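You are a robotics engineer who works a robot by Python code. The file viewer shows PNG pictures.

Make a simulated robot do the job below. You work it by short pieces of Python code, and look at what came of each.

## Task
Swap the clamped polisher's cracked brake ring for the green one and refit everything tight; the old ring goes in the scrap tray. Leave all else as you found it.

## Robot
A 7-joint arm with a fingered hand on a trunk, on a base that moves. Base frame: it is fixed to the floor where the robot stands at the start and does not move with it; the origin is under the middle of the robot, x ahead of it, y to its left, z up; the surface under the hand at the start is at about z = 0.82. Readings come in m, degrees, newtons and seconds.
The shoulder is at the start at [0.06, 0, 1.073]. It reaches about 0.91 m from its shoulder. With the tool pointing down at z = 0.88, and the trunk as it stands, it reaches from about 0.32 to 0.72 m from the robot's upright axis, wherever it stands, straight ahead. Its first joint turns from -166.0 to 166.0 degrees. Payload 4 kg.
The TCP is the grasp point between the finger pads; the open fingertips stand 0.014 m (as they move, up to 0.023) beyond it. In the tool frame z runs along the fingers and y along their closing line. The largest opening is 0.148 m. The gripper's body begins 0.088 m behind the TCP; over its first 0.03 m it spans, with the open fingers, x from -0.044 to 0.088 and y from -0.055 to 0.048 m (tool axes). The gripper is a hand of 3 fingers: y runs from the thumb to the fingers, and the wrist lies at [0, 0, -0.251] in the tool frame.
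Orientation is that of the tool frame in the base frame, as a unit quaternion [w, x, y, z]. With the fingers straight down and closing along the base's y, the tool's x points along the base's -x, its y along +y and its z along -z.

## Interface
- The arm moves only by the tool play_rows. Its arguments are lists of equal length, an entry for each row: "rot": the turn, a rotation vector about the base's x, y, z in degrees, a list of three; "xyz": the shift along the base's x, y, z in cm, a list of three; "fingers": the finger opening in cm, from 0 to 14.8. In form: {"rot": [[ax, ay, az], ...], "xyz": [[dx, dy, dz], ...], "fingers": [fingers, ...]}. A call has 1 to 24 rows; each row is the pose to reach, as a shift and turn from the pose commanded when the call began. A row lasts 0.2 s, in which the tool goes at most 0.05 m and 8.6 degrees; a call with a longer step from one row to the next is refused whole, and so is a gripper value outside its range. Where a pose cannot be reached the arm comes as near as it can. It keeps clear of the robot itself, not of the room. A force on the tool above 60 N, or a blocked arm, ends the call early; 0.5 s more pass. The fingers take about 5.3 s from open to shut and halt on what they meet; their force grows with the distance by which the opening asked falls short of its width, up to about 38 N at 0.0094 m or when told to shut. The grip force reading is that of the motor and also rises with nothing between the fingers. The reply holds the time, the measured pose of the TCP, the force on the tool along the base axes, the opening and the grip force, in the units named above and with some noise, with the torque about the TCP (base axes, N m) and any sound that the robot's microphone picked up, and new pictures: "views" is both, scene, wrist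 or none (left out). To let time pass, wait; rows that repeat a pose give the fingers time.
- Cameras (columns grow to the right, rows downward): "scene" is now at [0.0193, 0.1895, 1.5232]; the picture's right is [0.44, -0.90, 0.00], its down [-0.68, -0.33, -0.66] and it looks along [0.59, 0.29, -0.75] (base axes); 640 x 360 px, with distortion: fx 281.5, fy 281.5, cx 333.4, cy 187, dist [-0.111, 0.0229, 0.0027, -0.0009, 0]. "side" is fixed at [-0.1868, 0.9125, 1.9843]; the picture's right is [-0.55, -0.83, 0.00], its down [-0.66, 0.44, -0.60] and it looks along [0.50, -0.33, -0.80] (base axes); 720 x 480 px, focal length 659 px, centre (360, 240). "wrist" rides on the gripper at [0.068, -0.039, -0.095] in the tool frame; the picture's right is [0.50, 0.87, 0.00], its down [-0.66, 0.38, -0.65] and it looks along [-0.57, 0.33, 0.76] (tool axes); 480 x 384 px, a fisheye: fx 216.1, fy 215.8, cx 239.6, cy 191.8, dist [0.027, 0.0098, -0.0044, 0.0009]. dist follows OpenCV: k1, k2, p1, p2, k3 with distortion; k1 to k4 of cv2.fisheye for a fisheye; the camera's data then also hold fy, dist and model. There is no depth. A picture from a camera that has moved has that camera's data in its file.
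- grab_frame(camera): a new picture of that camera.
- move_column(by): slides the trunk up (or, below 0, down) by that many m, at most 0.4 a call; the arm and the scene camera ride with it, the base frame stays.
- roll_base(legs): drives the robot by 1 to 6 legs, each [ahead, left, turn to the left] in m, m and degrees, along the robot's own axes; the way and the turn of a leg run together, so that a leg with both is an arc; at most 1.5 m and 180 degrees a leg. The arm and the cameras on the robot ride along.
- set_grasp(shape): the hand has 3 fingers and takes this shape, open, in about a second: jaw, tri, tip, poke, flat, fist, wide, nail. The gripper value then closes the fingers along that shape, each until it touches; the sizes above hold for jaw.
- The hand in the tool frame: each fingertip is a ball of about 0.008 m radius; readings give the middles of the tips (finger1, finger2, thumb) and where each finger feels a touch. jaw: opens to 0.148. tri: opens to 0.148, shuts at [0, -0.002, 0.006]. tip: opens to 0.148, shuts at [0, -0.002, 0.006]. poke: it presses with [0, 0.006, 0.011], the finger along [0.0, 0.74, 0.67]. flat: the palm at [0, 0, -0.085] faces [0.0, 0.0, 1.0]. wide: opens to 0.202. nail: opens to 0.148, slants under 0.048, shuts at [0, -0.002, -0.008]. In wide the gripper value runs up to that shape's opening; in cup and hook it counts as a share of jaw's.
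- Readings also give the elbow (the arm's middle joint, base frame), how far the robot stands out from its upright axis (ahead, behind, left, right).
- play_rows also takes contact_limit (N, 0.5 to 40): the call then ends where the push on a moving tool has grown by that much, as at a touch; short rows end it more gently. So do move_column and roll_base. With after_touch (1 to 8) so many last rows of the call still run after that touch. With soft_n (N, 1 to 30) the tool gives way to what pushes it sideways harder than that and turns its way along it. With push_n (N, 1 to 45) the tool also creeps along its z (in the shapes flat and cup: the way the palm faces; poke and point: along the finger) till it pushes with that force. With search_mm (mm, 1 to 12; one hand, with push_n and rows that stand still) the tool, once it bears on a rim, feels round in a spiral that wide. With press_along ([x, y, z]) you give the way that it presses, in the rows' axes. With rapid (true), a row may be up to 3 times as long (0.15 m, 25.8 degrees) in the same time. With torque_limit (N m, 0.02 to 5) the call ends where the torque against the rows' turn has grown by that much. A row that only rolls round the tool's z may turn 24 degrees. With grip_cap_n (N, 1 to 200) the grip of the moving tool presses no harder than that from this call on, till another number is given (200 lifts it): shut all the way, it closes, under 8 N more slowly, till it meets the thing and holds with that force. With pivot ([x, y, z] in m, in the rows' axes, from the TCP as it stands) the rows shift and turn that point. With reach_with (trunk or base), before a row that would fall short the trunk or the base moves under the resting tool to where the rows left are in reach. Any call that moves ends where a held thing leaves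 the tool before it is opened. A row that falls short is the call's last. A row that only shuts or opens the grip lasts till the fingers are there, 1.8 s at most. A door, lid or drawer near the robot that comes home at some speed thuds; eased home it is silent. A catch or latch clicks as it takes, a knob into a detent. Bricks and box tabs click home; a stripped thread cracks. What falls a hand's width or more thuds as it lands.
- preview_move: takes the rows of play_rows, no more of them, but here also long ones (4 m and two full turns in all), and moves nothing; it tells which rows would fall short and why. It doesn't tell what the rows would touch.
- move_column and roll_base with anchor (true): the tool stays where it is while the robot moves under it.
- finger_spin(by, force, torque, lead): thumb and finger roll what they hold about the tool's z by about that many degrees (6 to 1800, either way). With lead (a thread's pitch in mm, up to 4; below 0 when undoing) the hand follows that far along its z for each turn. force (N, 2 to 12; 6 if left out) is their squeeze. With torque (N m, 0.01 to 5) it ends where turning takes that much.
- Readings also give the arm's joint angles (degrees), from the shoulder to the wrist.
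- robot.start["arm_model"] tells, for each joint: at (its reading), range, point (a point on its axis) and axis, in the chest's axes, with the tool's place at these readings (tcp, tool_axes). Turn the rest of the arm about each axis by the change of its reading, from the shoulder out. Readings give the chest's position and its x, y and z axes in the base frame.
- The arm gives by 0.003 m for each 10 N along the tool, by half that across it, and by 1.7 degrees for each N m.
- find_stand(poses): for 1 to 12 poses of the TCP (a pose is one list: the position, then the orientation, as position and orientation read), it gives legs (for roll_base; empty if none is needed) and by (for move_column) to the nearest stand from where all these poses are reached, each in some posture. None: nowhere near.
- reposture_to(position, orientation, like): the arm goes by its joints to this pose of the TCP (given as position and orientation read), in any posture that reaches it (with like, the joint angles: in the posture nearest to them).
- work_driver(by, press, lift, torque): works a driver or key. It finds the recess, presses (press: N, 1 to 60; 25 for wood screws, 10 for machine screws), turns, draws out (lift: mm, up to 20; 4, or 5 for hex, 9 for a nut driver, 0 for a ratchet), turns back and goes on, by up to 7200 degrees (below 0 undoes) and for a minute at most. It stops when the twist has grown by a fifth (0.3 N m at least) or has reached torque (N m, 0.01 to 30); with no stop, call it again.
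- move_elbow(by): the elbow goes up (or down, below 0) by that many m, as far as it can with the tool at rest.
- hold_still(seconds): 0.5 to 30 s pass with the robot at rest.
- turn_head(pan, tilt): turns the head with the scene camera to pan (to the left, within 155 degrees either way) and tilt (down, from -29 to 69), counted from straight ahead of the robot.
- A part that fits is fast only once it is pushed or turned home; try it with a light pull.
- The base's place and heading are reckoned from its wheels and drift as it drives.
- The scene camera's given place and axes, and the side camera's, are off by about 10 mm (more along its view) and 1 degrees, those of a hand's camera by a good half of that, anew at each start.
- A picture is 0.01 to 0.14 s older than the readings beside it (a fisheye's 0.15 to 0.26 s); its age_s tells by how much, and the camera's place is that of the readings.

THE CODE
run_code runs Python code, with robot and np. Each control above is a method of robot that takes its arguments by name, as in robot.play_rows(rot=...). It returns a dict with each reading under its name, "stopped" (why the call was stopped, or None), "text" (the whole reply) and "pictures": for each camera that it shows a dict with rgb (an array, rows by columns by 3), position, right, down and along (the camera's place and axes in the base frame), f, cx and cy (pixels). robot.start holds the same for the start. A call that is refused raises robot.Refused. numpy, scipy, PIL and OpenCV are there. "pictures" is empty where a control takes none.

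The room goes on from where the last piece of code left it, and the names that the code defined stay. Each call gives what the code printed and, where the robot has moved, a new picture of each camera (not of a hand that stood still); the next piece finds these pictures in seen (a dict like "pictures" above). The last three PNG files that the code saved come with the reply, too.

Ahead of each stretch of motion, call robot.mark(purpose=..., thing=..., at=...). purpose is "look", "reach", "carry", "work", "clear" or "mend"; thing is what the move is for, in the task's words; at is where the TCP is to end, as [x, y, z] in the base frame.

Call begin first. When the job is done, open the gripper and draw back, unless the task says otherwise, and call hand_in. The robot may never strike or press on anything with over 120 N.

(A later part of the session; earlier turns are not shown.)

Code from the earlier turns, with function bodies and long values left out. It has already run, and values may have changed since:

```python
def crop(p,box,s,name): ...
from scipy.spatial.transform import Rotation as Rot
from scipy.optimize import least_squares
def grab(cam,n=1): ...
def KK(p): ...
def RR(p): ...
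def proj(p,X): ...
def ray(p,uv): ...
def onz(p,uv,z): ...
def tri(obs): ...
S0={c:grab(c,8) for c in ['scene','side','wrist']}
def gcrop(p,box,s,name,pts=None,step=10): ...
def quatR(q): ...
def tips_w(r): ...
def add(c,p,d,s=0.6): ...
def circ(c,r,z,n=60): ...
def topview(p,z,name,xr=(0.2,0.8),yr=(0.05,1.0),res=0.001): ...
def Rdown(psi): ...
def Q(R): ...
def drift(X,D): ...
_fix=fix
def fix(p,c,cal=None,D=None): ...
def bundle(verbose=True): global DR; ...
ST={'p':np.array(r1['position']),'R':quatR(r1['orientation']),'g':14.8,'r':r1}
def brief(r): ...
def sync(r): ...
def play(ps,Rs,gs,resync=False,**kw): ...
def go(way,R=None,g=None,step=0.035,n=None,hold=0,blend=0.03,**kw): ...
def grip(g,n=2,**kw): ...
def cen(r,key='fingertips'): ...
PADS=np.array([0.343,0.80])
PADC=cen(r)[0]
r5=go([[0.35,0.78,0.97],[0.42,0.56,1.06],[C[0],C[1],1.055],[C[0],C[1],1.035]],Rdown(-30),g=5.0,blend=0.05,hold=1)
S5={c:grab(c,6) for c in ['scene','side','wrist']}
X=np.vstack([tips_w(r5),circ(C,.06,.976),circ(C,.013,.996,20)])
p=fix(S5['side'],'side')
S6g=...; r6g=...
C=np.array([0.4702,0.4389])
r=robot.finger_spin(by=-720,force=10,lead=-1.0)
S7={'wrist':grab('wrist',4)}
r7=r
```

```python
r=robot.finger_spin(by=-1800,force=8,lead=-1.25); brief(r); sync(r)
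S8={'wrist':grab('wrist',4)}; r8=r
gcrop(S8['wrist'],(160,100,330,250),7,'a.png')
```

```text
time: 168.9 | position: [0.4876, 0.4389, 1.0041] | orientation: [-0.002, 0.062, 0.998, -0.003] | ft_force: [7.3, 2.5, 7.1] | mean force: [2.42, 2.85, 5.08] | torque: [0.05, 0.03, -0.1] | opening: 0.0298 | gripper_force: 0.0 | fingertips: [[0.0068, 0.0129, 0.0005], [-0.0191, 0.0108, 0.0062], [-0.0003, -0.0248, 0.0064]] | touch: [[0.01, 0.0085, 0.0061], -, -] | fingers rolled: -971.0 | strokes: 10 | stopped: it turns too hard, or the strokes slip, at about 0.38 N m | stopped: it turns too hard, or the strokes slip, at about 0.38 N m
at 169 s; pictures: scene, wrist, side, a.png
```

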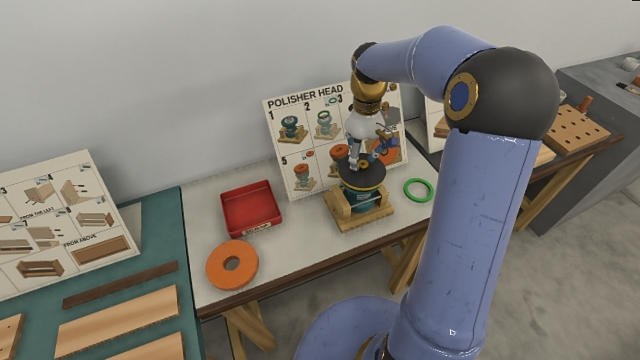

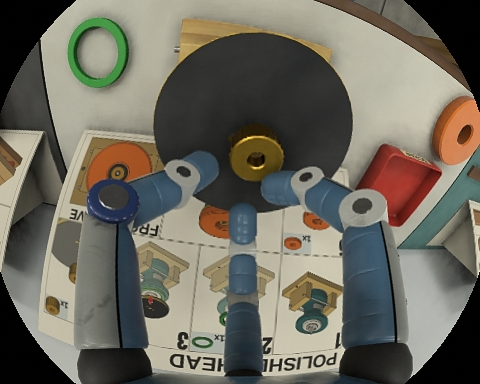

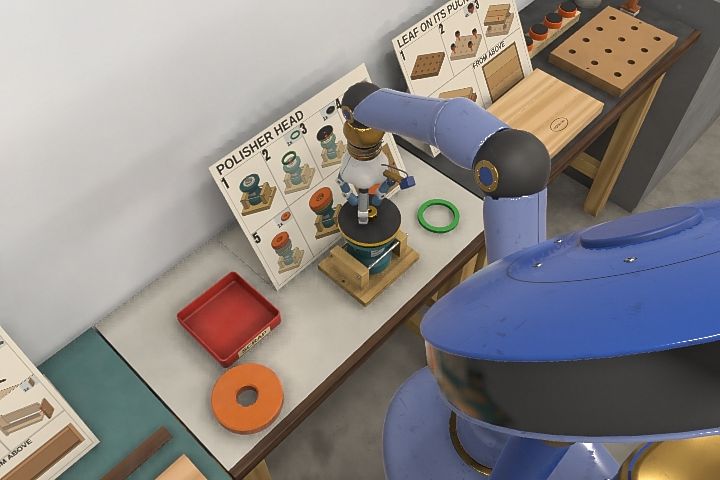

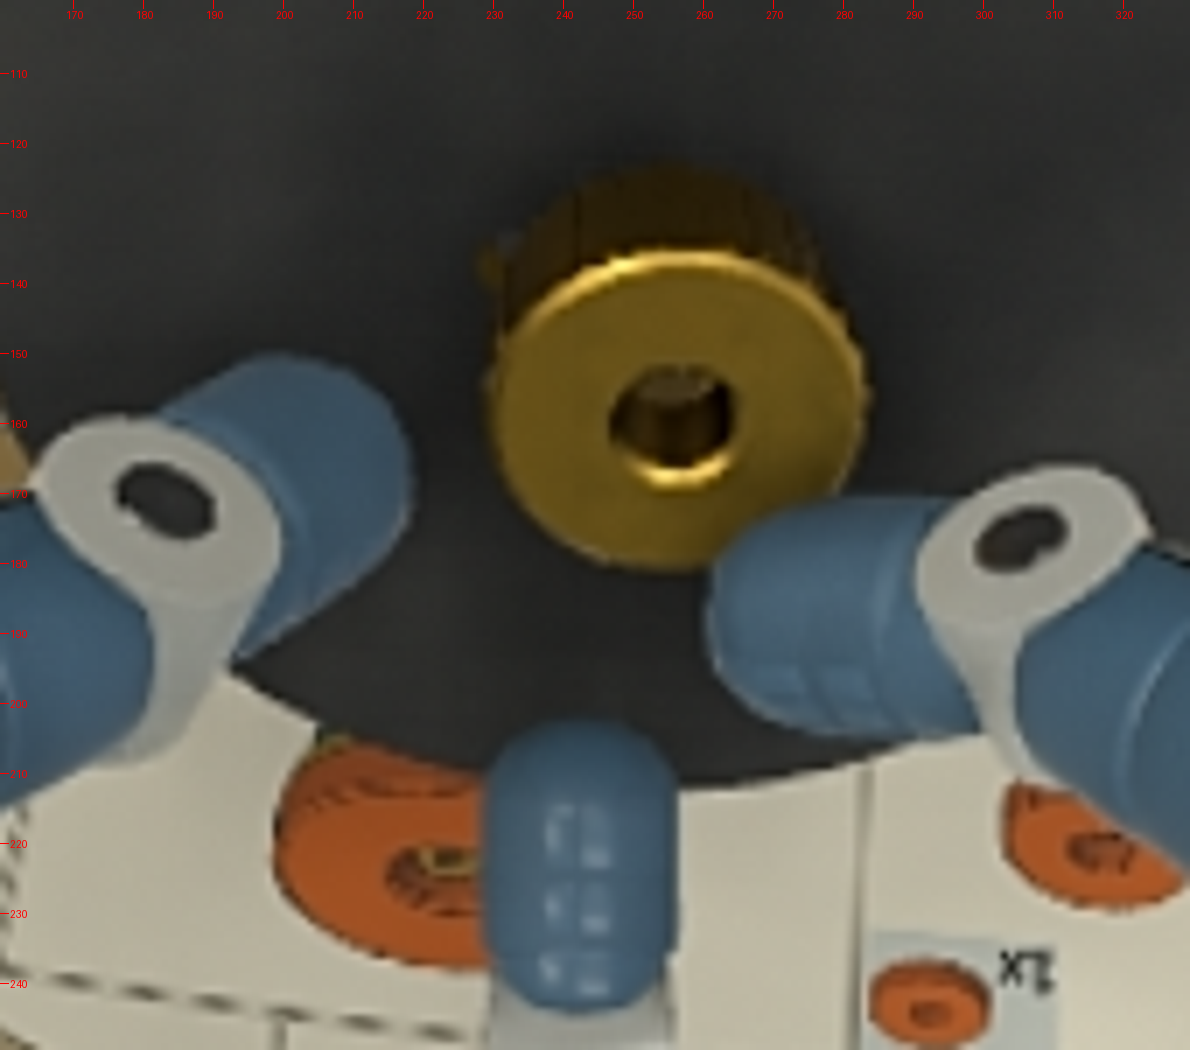

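```python
print(r8['text']); print(r7['text']); print(r6g['text'])
for S,uv in [(S5,(240,153.3)),(S6g,(242.1,195.5)),(S7,(242.3,196.5)),(S8,(255.9,160.6))]:
    p=fix(S['wrist'],'wrist'); d=ray(p,uv)[0]; o=p['position']
    t=((C-o[:2])@d[:2])/(d[:2]@d[:2]); print(o+t*d)
p=fix(S8['wrist'],'wrist')
gcrop(p,(120,10,380,270),4,'a.png',pts=proj(p,np.vstack([circ(C,.061,.976),tips_w(r8)])),step=20)
s=grab('side',6); gcrop(s,(320,150,430,260),8,'b.png')
```

```text
time: 168.9
position: [0.4876, 0.4389, 1.0041]
orientation: [-0.002, 0.062, 0.998, -0.003]
ft_force: [7.3, 2.5, 7.1]
mean force: [2.42, 2.85, 5.08]
torque: [0.05, 0.03, -0.1]
opening: 0.0298
gripper_force: 0.0
shape: tip
fingertips: [[0.0068, 0.0129, 0.0005], [-0.0191, 0.0108, 0.0062], [-0.0003, -0.0248, 0.0064]]
touch: [[0.01, 0.0085, 0.0061], -, -]
joint angles: [28.7, 25.3, 30.1, 94.3, -14.0, 64.4, -77.9]
elbow: [0.1794, 0.4196, 1.3662]
trunk travel left (down, up): [-0.509, 0.081]
robot x, y, heading: [-0.0346, 0.4887, -0.3]
stands out: [0.588, 0.295, 0.324, 0.296]
chest position: [-0.0381, 0.489, 1.0739]
chest axes: [[1.0, -0.0021, -0.0003], [0.0021, 1.0, -0.0004], [0.0003, 0.0004, 1.0]]
head pan, tilt: [-11.9, 50.1]
fingers rolled: -971.0
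strokes: 10
stopped: it turns too hard, or the strokes slip, at about 0.38 N m
time: 81.7
position: [0.4704, 0.4394, 0.9927]
orientation: [-0.004, 0.253, 0.967, -0.002]
ft_force: [0.0, -0.5, -0.7]
mean force: [0.17, -0.31, -0.21]
torque: [-0.02, -0.04, 0.01]
opening: 0.0331
gripper_force: 0.0
shape: tip
fingertips: [[0.0216, 0.0124, 0.0064], [-0.022, 0.0134, 0.0058], [-0.0003, -0.0248, 0.0064]]
joint angles: [9.4, 20.9, 4.1, 99.1, -1.8, 60.6, -65.4]
elbow: [0.1761, 0.4643, 1.3776]
trunk travel left (down, up): [-0.508, 0.082]
robot x, y, heading: [-0.0347, 0.4888, -0.3]
stands out: [0.573, 0.294, 0.323, 0.296]
chest position: [-0.036, 0.488, 1.0722]
chest axes: [[1.0, -0.0019, -0.0001], [0.0019, 1.0, 0.0], [0.0001, 0.0, 1.0]]
head pan, tilt: [-11.9, 50.1]
fingers rolled: -720.0
strokes: 6
time: 31.7
position: [0.4702, 0.4395, 0.9921]
orientation: [-0.002, 0.259, 0.966, 0.001]
ft_force: [0.3, -0.8, 0.3]
mean force: [-0.24, -0.65, 0.18]
torque: [-0.01, 0.01, -0.01]
opening: 0.026
gripper_force: 5.4
shape: tip
fingertips: [[0.016, 0.0088, 0.0059], [-0.0168, 0.0095, 0.0045], [-0.0001, -0.0199, 0.0062]]
touch: [[0.0104, 0.0058, 0.0052], [-0.0118, 0.0068, 0.006], [0.0001, -0.0146, 0.0055]]
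joint angles: [0.8, 20.7, -6.8, 99.7, 3.0, 59.9, -68.8]
elbow: [0.1722, 0.4837, 1.3722]
joints allow a turn about the tool's z of: [290.0, -110.0]
trunk travel left (down, up): [-0.508, 0.082]
robot x, y, heading: [-0.0347, 0.4888, -0.3]
stands out: [0.569, 0.294, 0.323, 0.296]
chest position: [-0.036, 0.4879, 1.0721]
chest axes: [[1.0, -0.0019, -0.0001], [0.0019, 1.0, 0.0], [0.0001, 0.0, 1.0]]
head pan, tilt: [-11.9, 50.1]
[0.4702 0.4375 0.9918]
[0.4702 0.4393 0.9941]
[0.4702 0.4377 0.9975]
[0.4708 0.438  0.9898]
at 169 s; pictures: a.png, b.png
```

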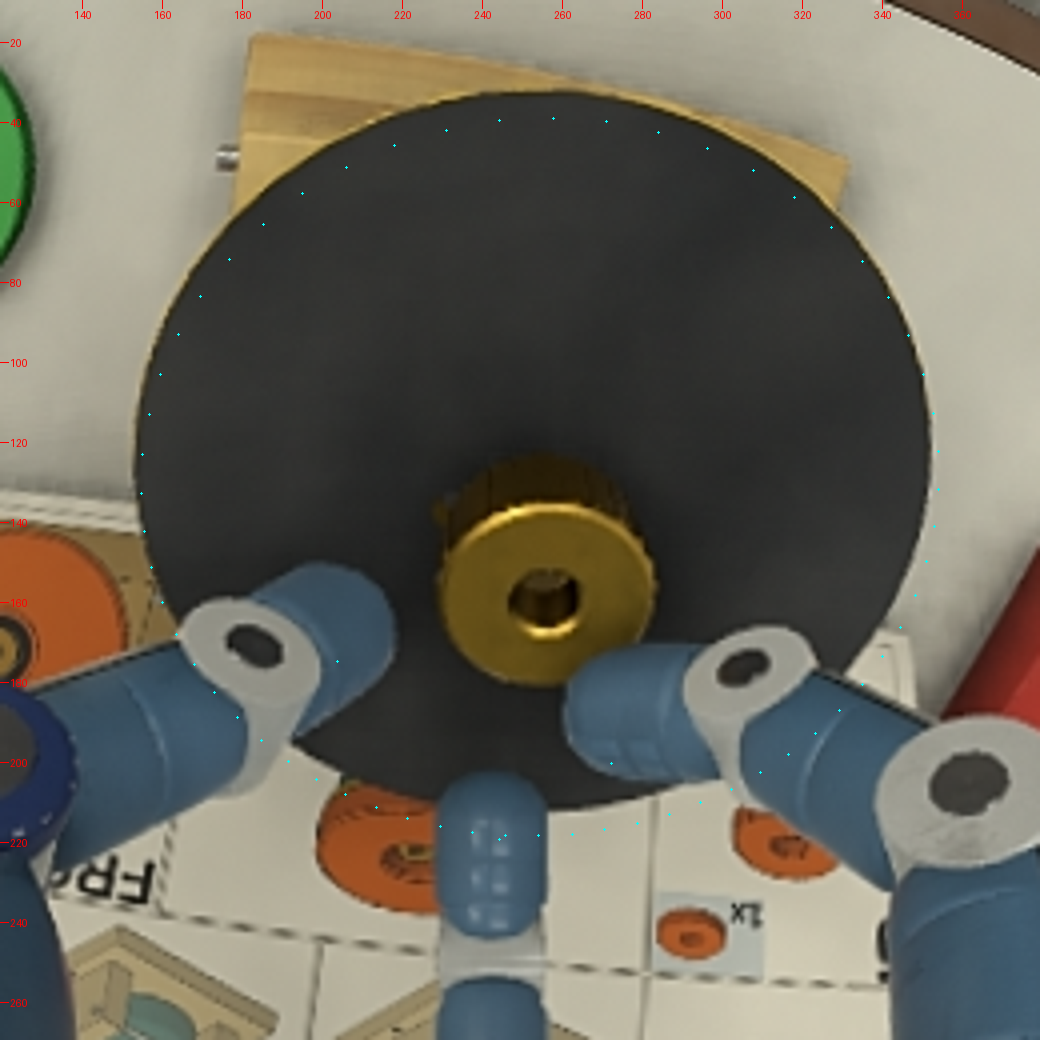

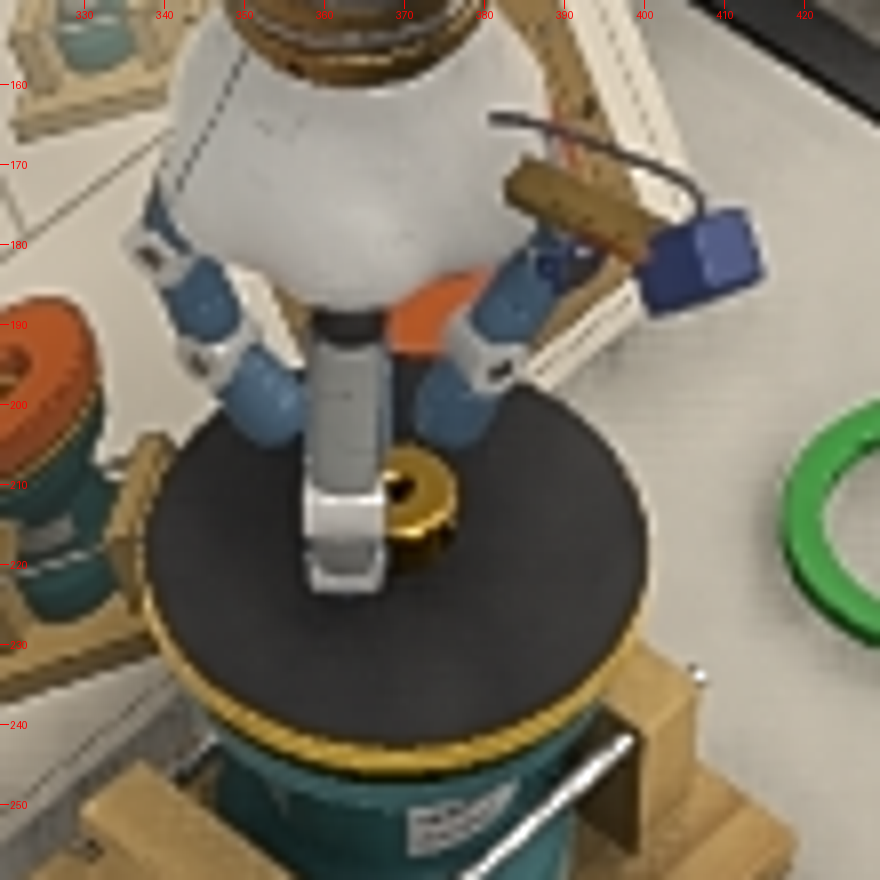

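```python
robot.mark(purpose="mend",thing="brass nut",at=[C[0],C[1],1.02])
p0=ST['p'].copy(); R0=ST['R']
r=play([p0+[0,0,.006],p0+[0,0,.013],p0+[0,0,.019],p0+[0,0,.02]],[R0]*4,[3.3,3.3,4.4,4.4],resync=True)
print(r['joint angles'])
r=go([C[0],C[1],1.02],Rdown(-30),g=4.4,hold=1); print(r['joint angles'])
S9={'wrist':grab('wrist',6)}; r9=r
p=fix(S9['wrist'],'wrist')
gcrop(p,(120,10,380,270),4,'a.png',pts=proj(p,np.vstack([circ(C,.061,.976),tips_w(r9)])),step=20)
```

```text
time: 170.4 | position: [0.4852, 0.4371, 1.0209] | orientation: [-0.004, 0.061, 0.998, -0.003] | ft_force: [0.7, 0.0, -0.4] | torque: [-0.01, 0.02, 0.0] | opening: 0.0445 | gripper_force: 0.0 | fingertips: [[0.0248, 0.0149, 0.0046], [-0.0261, 0.015, 0.0056], [-0.0005, -0.0304, 0.0058]] | joints allow a turn about the tool's z of: [270.0, -130.0] | stopped: None
[28.9, 24.0, 30.3, 93.0, -13.3, 66.9, -78.5]
time: 171.6 | position: [0.4697, 0.4379, 1.021] | orientation: [0.002, 0.261, 0.965, 0.0] | ft_force: [-0.3, -0.1, -0.4] | torque: [-0.03, 0.02, -0.02] | opening: 0.0449 | gripper_force: 0.0 | fingertips: [[0.0254, 0.0147, 0.0063], [-0.0261, 0.015, 0.0056], [-0.0005, -0.0304, 0.0058]] | joints allow a turn about the tool's z of: [250.0, -150.0] | stopped: None
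[27.0, 20.3, 26.0, 97.4, -9.8, 64.4, -58.0]
at 172 s; pictures: scene, wrist, side, a.png
```

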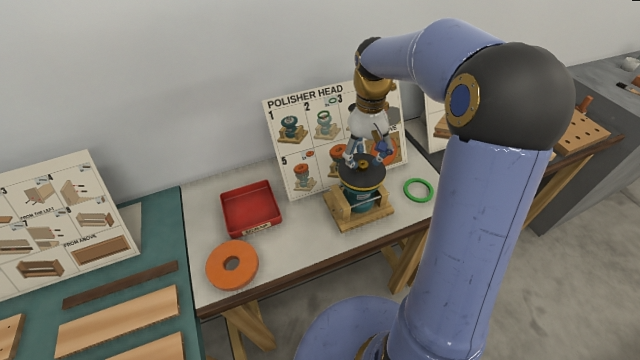

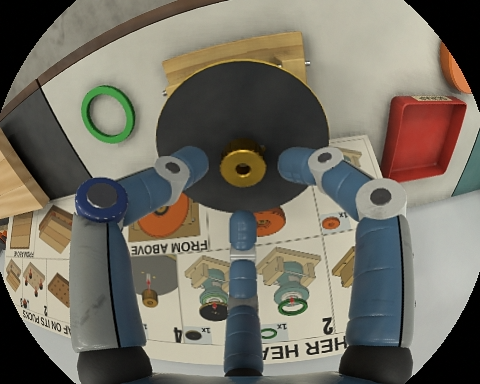

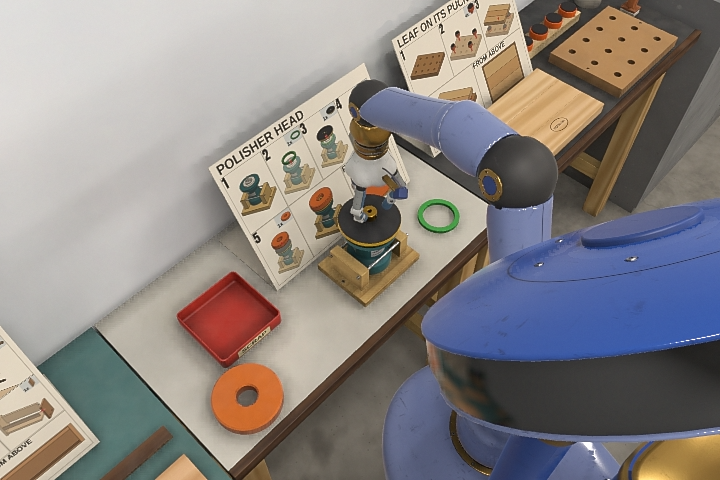

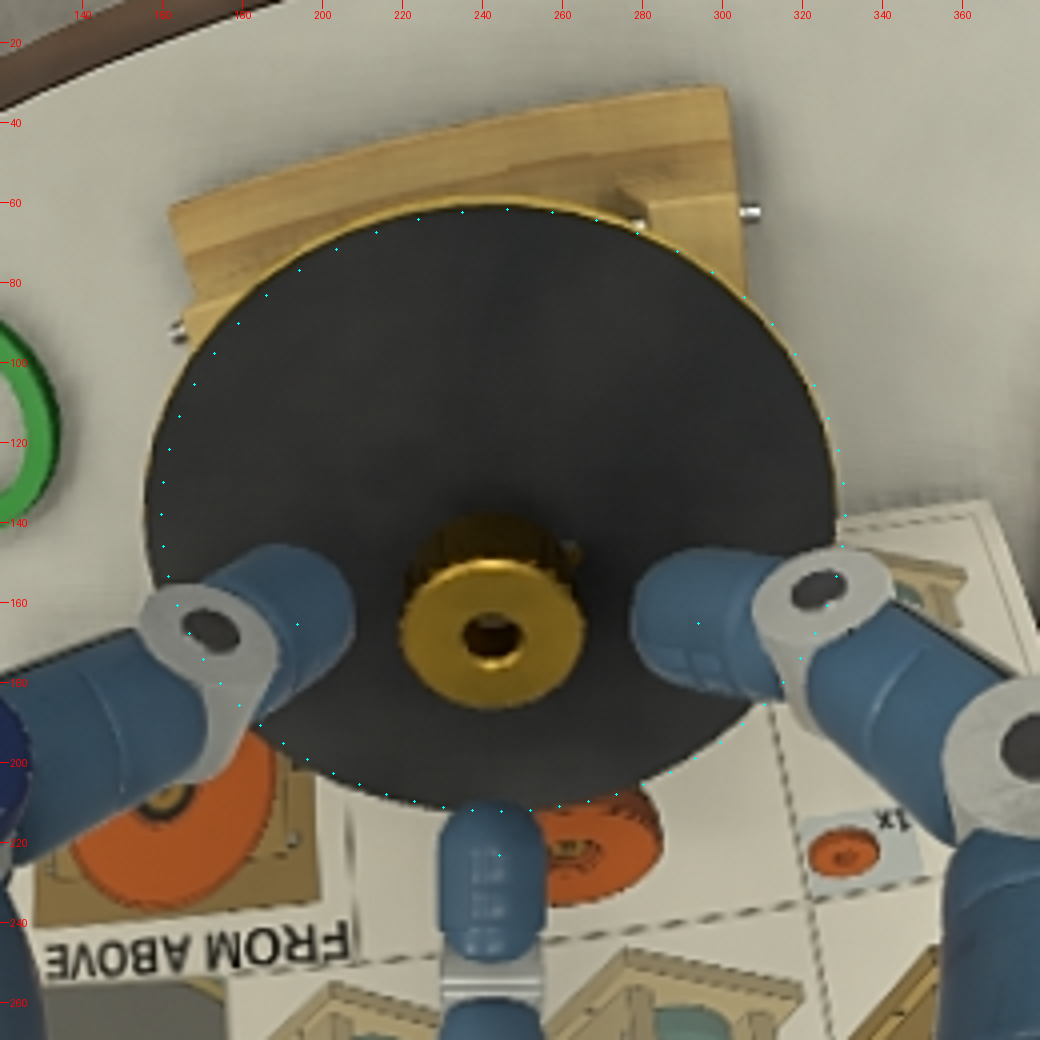

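```python
from scipy.ndimage import map_coordinates, gaussian_filter1d
a_=np.array([-0.866*0.6547,0.5*0.6547,0.7559]); r_=np.array([.5,.866,0]); d_=np.cross(a_,r_)
TN=dict(S0['wrist']); TN.pop('old'); TN.update(position=np.array([0.0682,-0.0394,-0.095]),right=r_,down=d_,along=a_)
TCAL=np.array([-0.0015,-0.003,0.0078,-0.001,0.0,0.0])
def tcam(pic):
    q=_fix(TN,'wrist',TCAL); q['rgb']=pic['rgb']; return q
def circ3(x,rad,a):
    R=Rot.from_rotvec([x[3],x[4],0]); return R.apply(np.c_[rad*np.cos(a),rad*np.sin(a),0*a])+x[:3]
def fitcirc(p,x0,rad,feat,sign=1,w=8,tilt=False,freeR=False,amask=None,it=3,minstep=8,fixz=False):
    x=np.r_[x0,0,0][:5].astype(float); img=p['rgb'].astype(float); Fm=feat(img)
    blue=(img[...,2]-img[...,0]>18)&(img[...,2]>img[...,1]+6)
    a=np.linspace(0,2*np.pi,180,endpoint=False)
    if amask is not None: a=a[amask(np.degrees(a))]
    for k in range(it):
        uv=proj(p,circ3(x,rad,a)); tg=proj(p,circ3(x,rad,a+.01))-uv; nr=np.c_[tg[:,1],-tg[:,0]]; nr/=np.linalg.norm(nr,axis=1)[:,None]
        nr*=np.sign(((proj(p,circ3(x,rad*1.05,a))-uv)*nr).sum(1))[:,None]
        ww=w if k==0 else 3; s=np.arange(-ww,ww+.01,.25); pts=[]
        for u,nv in zip(uv,nr):
            L=u+s[:,None]*nv
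            if map_coordinates(blue.astype(float),L[:,::-1].T,order=0).max()>0: continue
            g=sign*gaussian_filter1d(map_coordinates(Fm,L[:,::-1].T,order=1),2,order=1)*4; j=g.argmax()
            if g[j]>minstep and 0<j<len(s)-1: pts.append(L[j])
        pts=np.array(pts); D=ray(p,pts); o=p['position']
        def res(y):
            nv=Rot.from_rotvec([y[3],y[4],0]).apply([0,0,1.]); t=((y[:3]-o)@nv)/(D@nv)
            e=(np.linalg.norm(o+D*t[:,None]-y[:3],axis=1)-y[5])/t*p['f']
            return np.r_[e,y[3:5]*(1 if tilt else 1e5),(y[5]-rad)*(1 if freeR else 1e6),(y[2]-x0[2])*(1e6 if fixz else 0)]
        so=least_squares(res,np.r_[x,rad],loss='soft_l1',f_scale=.4,x_scale=.001); x=so.x[:5]; rad=so.x[5]
    return x,rad,np.median(np.abs(so.fun)),len(pts)
red=lambda im: im[...,0]
def platefit(pic,z,xy=(0,0),**k): return fitcirc(tcam(pic),[xy[0],xy[1],z],0.061,red,1,**k)
def nutfit(pic,z,xy=(0,0),**k): return fitcirc(tcam(pic),[xy[0],xy[1],z],0.0135,red,-1,w=6,minstep=5,**k)
for nm,S,rr,uv,xy in [('5',S5,r5,(240,153.3),(0,0)),('6g',S6g,r6g,(242.1,195.5),(0,0)),('7',S7,r7,(242.3,196.5),(0,0)),('8',S8,r8,(255.9,160.6),(.017,0)),('9',S9,r9,(242.6,169.7),(0,0))]:
    f=platefit(S['wrist'],rr['position'][2]-.976,xy); ft=platefit(S['wrist'],rr['position'][2]-.976,xy,tilt=True)
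    p=tcam(S['wrist']); d=ray(p,uv)[0]; o=p['position']; t=((f[0][:2]-o[:2])@d[:2])/(d[:2]@d[:2]); N=o+t*d
    print(nm,f[0][:3],round(f[2],2),f[3],'tilt',ft[0],'nut',N,'h',round(f[0][2]-N[2],4),'platez',round(rr['position'][2]-f[0][2],4))
print(proj(tcam(S9['wrist']),r9['fingertips']))
```

```text
5 [-0.0012 -0.0007  0.0575] 0.01 149 tilt [-0.0012 -0.0007  0.0575  0.0001 -0.003 ] nut [-0.0012 -0.0007  0.0417] h 0.0157 platez 0.9787
6g [-0.0003 -0.0002  0.0146] 0.02 141 tilt [-0.0003 -0.0002  0.0147 -0.0004 -0.0015] nut [-0.0002 -0.0001 -0.0024] h 0.0171 platez 0.9775
7 [ 0.0002 -0.0001  0.0155] 0.24 141 tilt [ 0.0002 -0.0002  0.0158 -0.0062 -0.006 ] nut [ 0.0001 -0.0002 -0.0037] h 0.0192 platez 0.9772
8 [ 0.0179 -0.002   0.027 ] 0.02 140 tilt [ 0.0179 -0.002   0.027  -0.0009  0.0001] nut [ 0.0177 -0.0024  0.0056] h 0.0214 platez 0.9771
9 [0.0004 0.0001 0.0421] 0.03 144 tilt [0.0004 0.0002 0.042  0.0031 0.0028] nut [0.0004 0.0001 0.0206] h 0.0216 platez 0.9789
[[291.0018 163.2981]
 [241.8486 221.461 ]
 [191.5026 163.5675]]
at 172 s; pictures: none, as the robot has not moved
```

```python
def roll(deg,g,dz=0,pre=0,hold=0,stepdeg=23.9,quiet=False,**kw):
    n=int(np.ceil(abs(deg)/stepdeg)); u=np.r_[np.zeros(pre),np.arange(1,n+1)/n,np.ones(hold)]
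    r=robot.play_rows(rot=[[0,0,float(deg*x)] for x in u],xyz=[[0,0,float(dz*100*x)] for x in u],fingers=[float(g)]*len(u),**kw)
    ST['g']=g; ST['r']=r
    if r['stopped']:
        ST['R']=Rdown(yaw(r)); 
    else:
        ST['R']=Rot.from_euler('z',deg,degrees=True)*ST['R']; ST['p']=ST['p']+[0,0,dz]
    if quiet and not r['stopped']: print('t',r['time'],r['position'],'F',r['ft_force'],'T',r['torque'],'op',r['opening'],r['gripper_force'],'j',r['joint angles'],r.get('heard',''))
    else: brief(r); print(r['joint angles'])
    return r
def yaw(r): return (quatR(r['orientation'])*Rdown(0).inv()).as_euler('zyx',degrees=True)[0]
def nutmeas(zp,zn,n=2,show=None):
    pic=grab('wrist',n); f=platefit(pic,zp,tilt=True)
    g=fitcirc(tcam(pic),[f[0][0],f[0][1],zn],0.0135,red,-1,w=5,minstep=4)
    # height from the ray through the top face's centre
    p=tcam(pic); o=p['position']; d=g[0][:3]-o; t=((f[0][:2]-o[:2])@d[:2])/(d[:2]@d[:2]); N=o+t*d
    print('plate',f[0],'nut',g[0][:3],N,'h %.4f'%(f[0][2]-N[2]))
    if show: gcrop(pic,(160,100,330,250),7,show,pts=proj(p,circ3(g[0],g[1],np.linspace(0,6.28,40))))
    return f[0],N
robot.mark(purpose="reach",thing="brass nut",at=[C[0],C[1],0.9965])
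r=roll(-200,4.0,quiet=True)
f,N=nutmeas(.042,.0206,show='a.png')
```

```text
t 174.0 [0.471, 0.4396, 1.0223] F [0.9, 0.0, 0.0] T [-0.02, 0.01, -0.04] op 0.0383 0.0 j [0.5, 18.9, -7.1, 97.0, 2.8, 64.0, 131.4] 
plate [ 0.0002  0.0016  0.0431 -0.007  -0.0024] nut [0.0011 0.0011 0.0206] [0.0002 0.0017 0.0221] h 0.0210
at 174 s; pictures: scene, wrist, side, a.png
```

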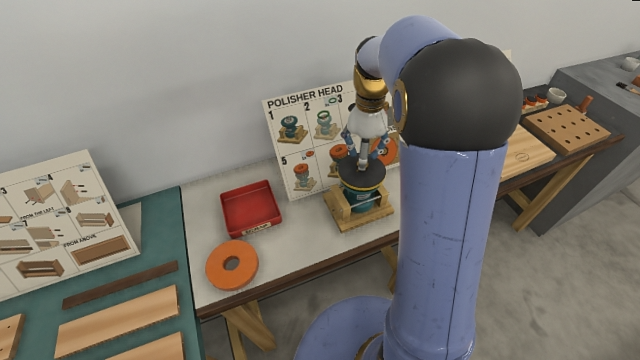

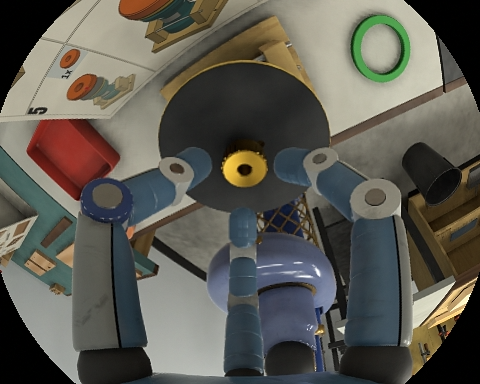

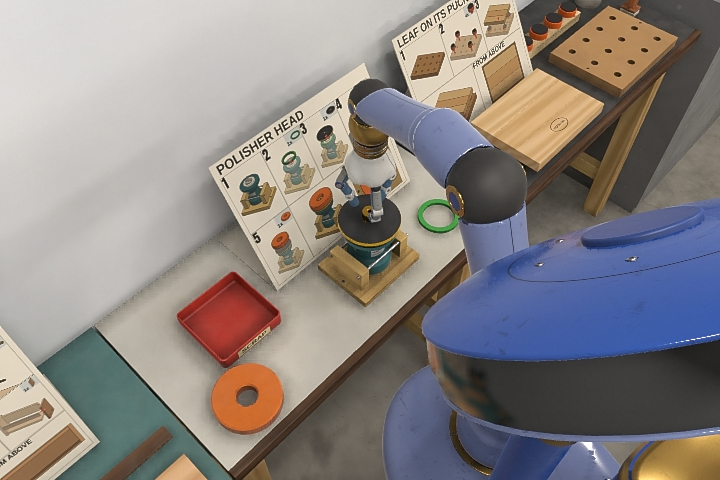

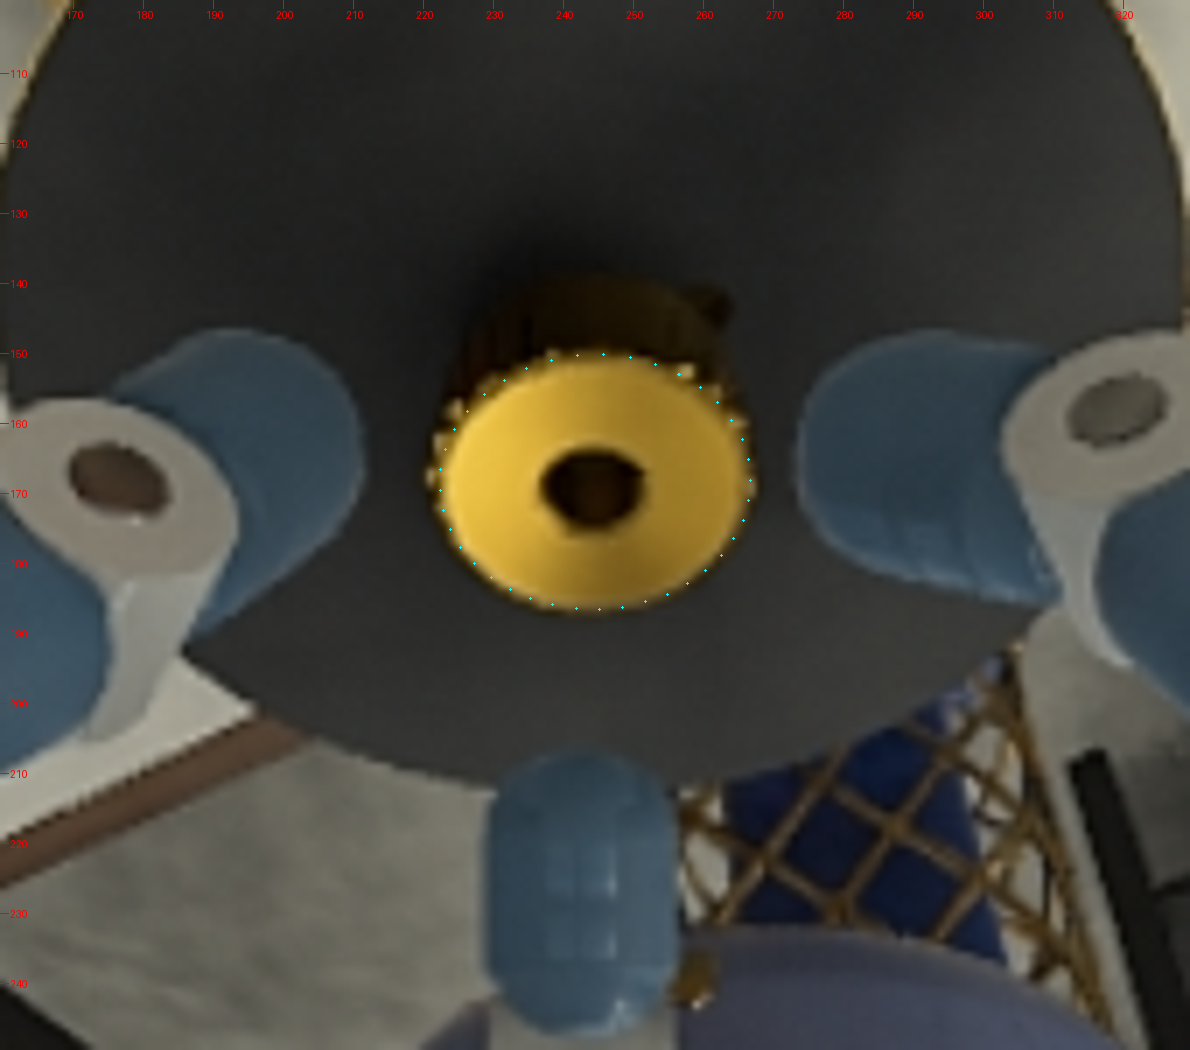

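```python
r=go(ST['p']+[-.0005,-.0005,-.0245],n=4)
r=grip(2.0,1,grip_cap_n=10)
f,N=nutmeas(.0186,-.003)
robot.mark(purpose="work",thing="brass nut",at=[C[0],C[1],1.005])
r=roll(270,2.0,stepdeg=18,torque_limit=0.5)
f,N=nutmeas(.0186,-.003,show='a.png')
```

```text
time: 175.1 | position: [0.4711, 0.4385, 0.9984] | orientation: [-0.003, 0.906, -0.422, 0.0] | ft_force: [0.7, 0.0, -0.4] | torque: [-0.01, -0.01, -0.01] | opening: 0.0383 | gripper_force: 0.2 | fingertips: [[0.0239, 0.014, 0.0059], [-0.0239, 0.0138, 0.006], [-0.0005, -0.0285, 0.0058]] | joints allow a turn about the tool's z of: [50.0, -350.0] | stopped: None
time: 176.8 | position: [0.4711, 0.4385, 0.9979] | orientation: [-0.002, 0.907, -0.422, 0.001] | ft_force: [-0.4, -1.1, -0.1] | mean force: [-0.24, 0.0, -0.11] | torque: [0.01, -0.01, 0.03] | opening: 0.0245 | gripper_force: 10.2 | fingertips: [[0.017, 0.0085, 0.0054], [-0.0172, 0.0096, 0.0054], [-0.0006, -0.0186, 0.0059]] | touch: [[0.012, 0.0085, 0.0046], [-0.0125, 0.0071, 0.0046], [-0.0001, -0.0127, 0.0049]] | joints allow a turn about the tool's z of: [50.0, -350.0] | stopped: None
plate [ 0.0001  0.0007  0.0181 -0.0157 -0.0002] nut [ 0.0009  0.0003 -0.0039] [ 0.0001  0.0008 -0.0028] h 0.0209
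time: 180.3 | position: [0.4702, 0.4381, 0.9971] | orientation: [0.0, -0.342, 0.94, -0.001] | ft_force: [0.0, -0.8, -0.4] | torque: [-0.02, -0.04, 0.01] | opening: 0.0245 | gripper_force: 10.3 | fingertips: [[0.0159, 0.0089, 0.0053], [-0.017, 0.0088, 0.0048], [-0.0006, -0.0186, 0.0059]] | touch: [[0.0104, 0.007, 0.0057], [-0.0129, 0.0056, 0.0055], [0.0008, -0.0142, 0.0058]] | joints allow a turn about the tool's z of: [360.0, -80.0] | stopped: None
[39.6, 25.6, 43.3, 99.3, -19.5, 62.9, -120.3]
plate [ 0.0004 -0.0003  0.02   -0.0054 -0.0004] nut [ 0.0016 -0.001  -0.0053] [ 0.0004 -0.0003 -0.0037] h 0.0237
at 180 s; pictures: scene, wrist, side, a.png
```

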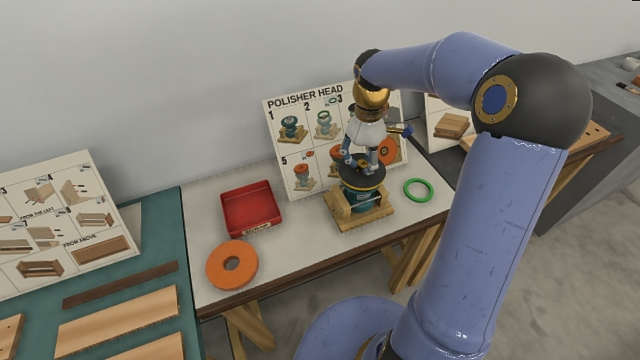

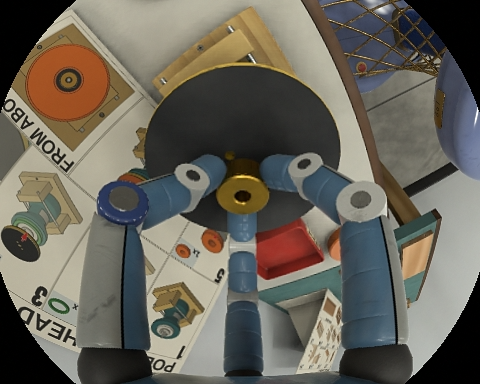

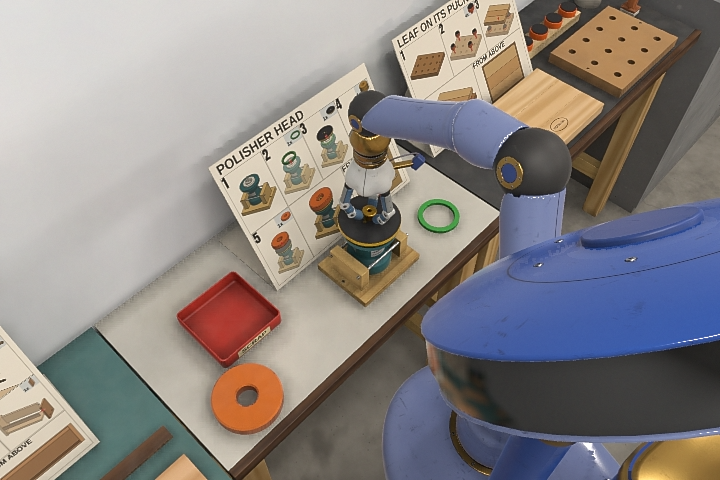

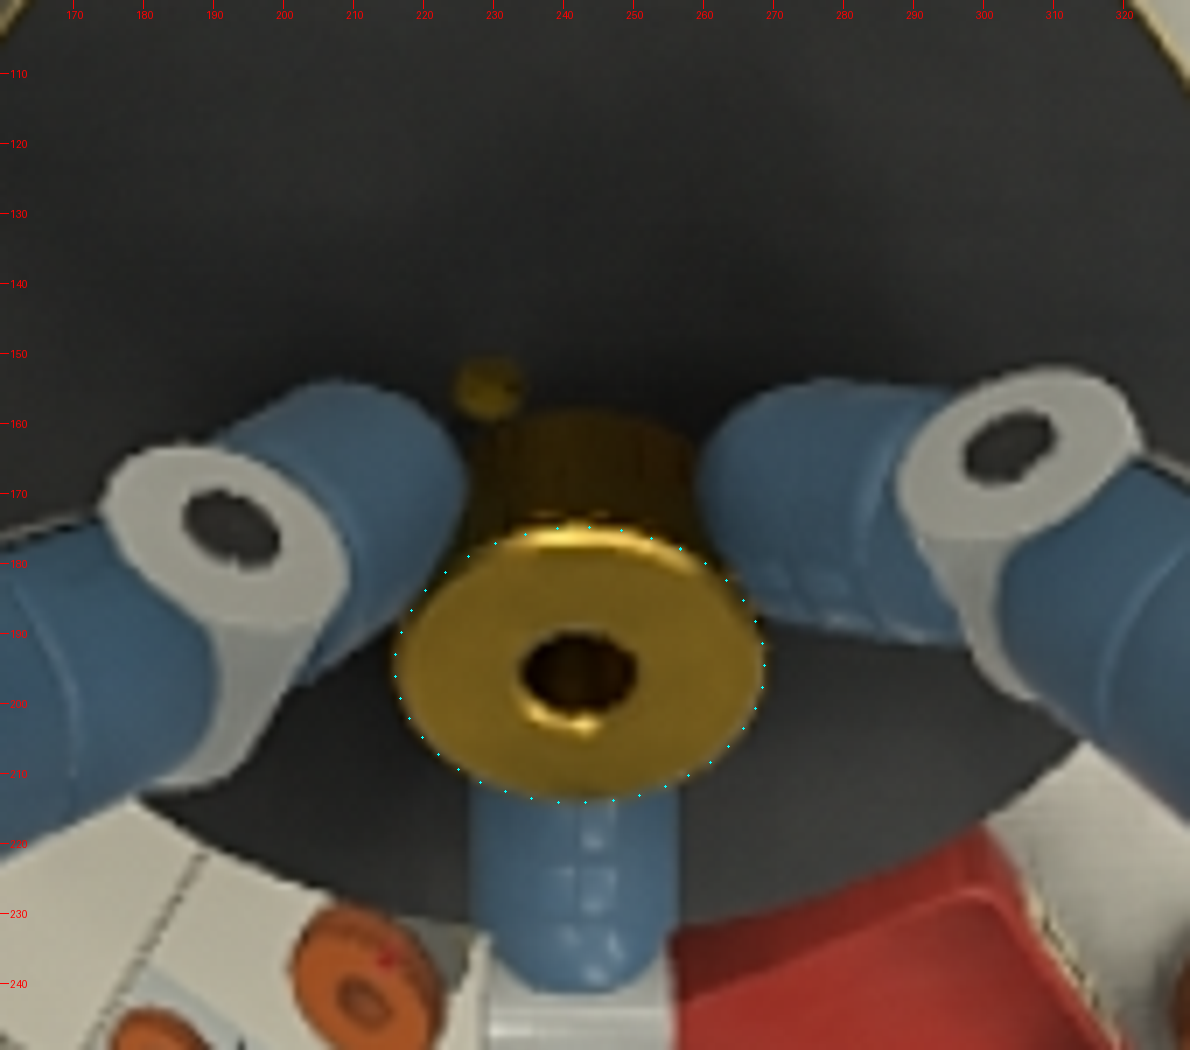

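```python
def pull(dz=0.004,lim=2.5,n=4):
    p0=ST['p'].copy(); z0=ST['r']['position'][2]
    r=robot.play_rows(rot=[[0,0,0]]*(n+1),xyz=[[0,0,dz*100*min(i+1,n)/n] for i in range(n+1)],fingers=[float(ST['g'])]*(n+1),contact_limit=lim)
    ST['r']=r; ST['p']=p0+[0,0,(r['position'][2]-z0) if r['stopped'] else dz]; brief(r); return r
r=pull()
f,N=nutmeas(.023,-.003,show='a.png')
```

```text
time: 181.5 | position: [0.4701, 0.44, 0.9986] | orientation: [0.0, -0.342, 0.94, 0.0] | ft_force: [0.8, -3.0, -0.3] | torque: [-0.04, -0.01, -0.04] | opening: 0.0245 | gripper_force: 10.0 | fingertips: [[0.0168, 0.0091, 0.0051], [-0.017, 0.0088, 0.0048], [-0.0006, -0.0186, 0.0059]] | touch: [[0.0119, 0.0067, 0.0061], [-0.0128, 0.0057, 0.0047], [0.0007, -0.0134, 0.0058]] | joints allow a turn about the tool's z of: [360.0, -80.0] | stopped in row 4: the force on the tool changed by as much as was asked; the commanded pose now lies on the row's line, as far along as the tool got | stopped: stopped in row 4: the force on the tool changed by as much as was asked; the commanded pose now lies on the row's line, as far along as the tool got
plate [ 0.0007 -0.0003  0.0203 -0.0048 -0.0025] nut [ 0.0018 -0.0012 -0.0054] [ 0.0006 -0.0004 -0.0039] h 0.0241
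at 182 s; pictures: scene, wrist, side, a.png
```

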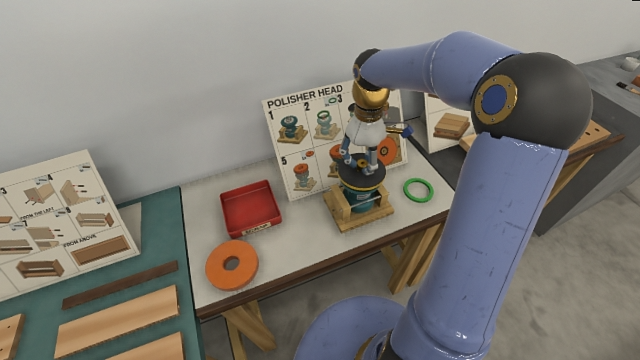

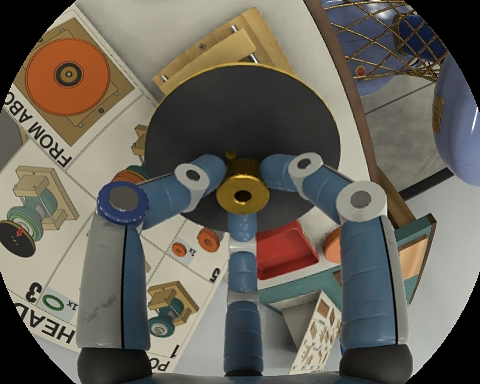

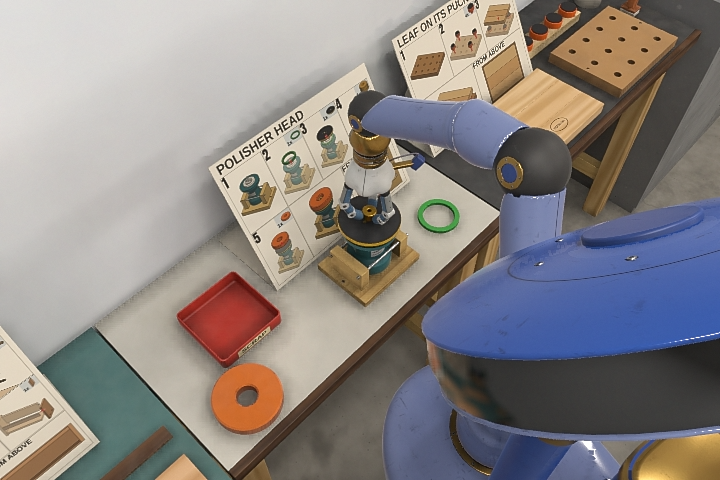

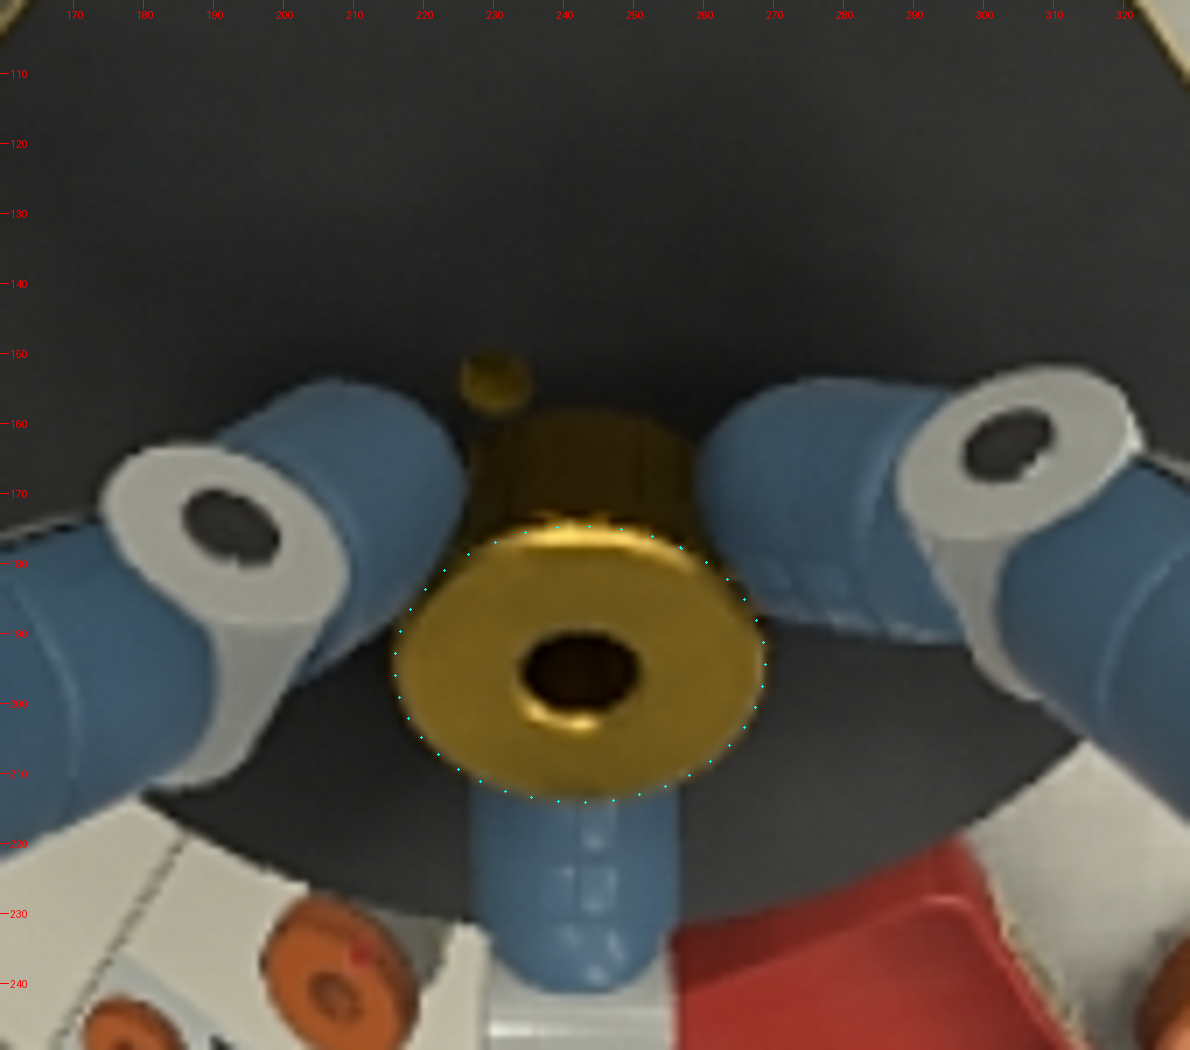

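```python
r=robot.play_rows(rot=[[0,0,0]]*6,xyz=[[0.02,-.1,.1],[0.02,-.1,.2],[0.02,-.1,.3],[0.02,-.1,.3],[0.02,-.1,.3],[0.02,-.1,.3]],fingers=[2.0]*6,contact_limit=6); brief(r)
ST['r']=r; ST['p']=np.array(r['position'])
f,N=nutmeas(.023,-.003,show='a.png')
```

```text
time: 182.9 | position: [0.4684, 0.4393, 1.0007] | orientation: [0.0, -0.342, 0.94, 0.0] | ft_force: [2.6, -1.8, -0.6] | mean force: [1.31, -0.87, -0.97] | torque: [0.0, -0.02, -0.03] | opening: 0.0245 | gripper_force: 10.3 | fingertips: [[0.0165, 0.0094, 0.0048], [-0.017, 0.0088, 0.0048], [-0.0006, -0.0186, 0.0059]] | touch: [[0.011, 0.0077, 0.0054], [-0.0129, 0.0064, 0.0049], [0.0006, -0.0144, 0.0068]] | joints allow a turn about the tool's z of: [320.0, -80.0] | stopped: None
plate [ 0.     -0.0005  0.0223 -0.0017 -0.0003] nut [ 0.0021 -0.0014 -0.0058] [ 0.0001 -0.0003 -0.0033] h 0.0256
at 183 s; pictures: scene, wrist, side, a.png
```

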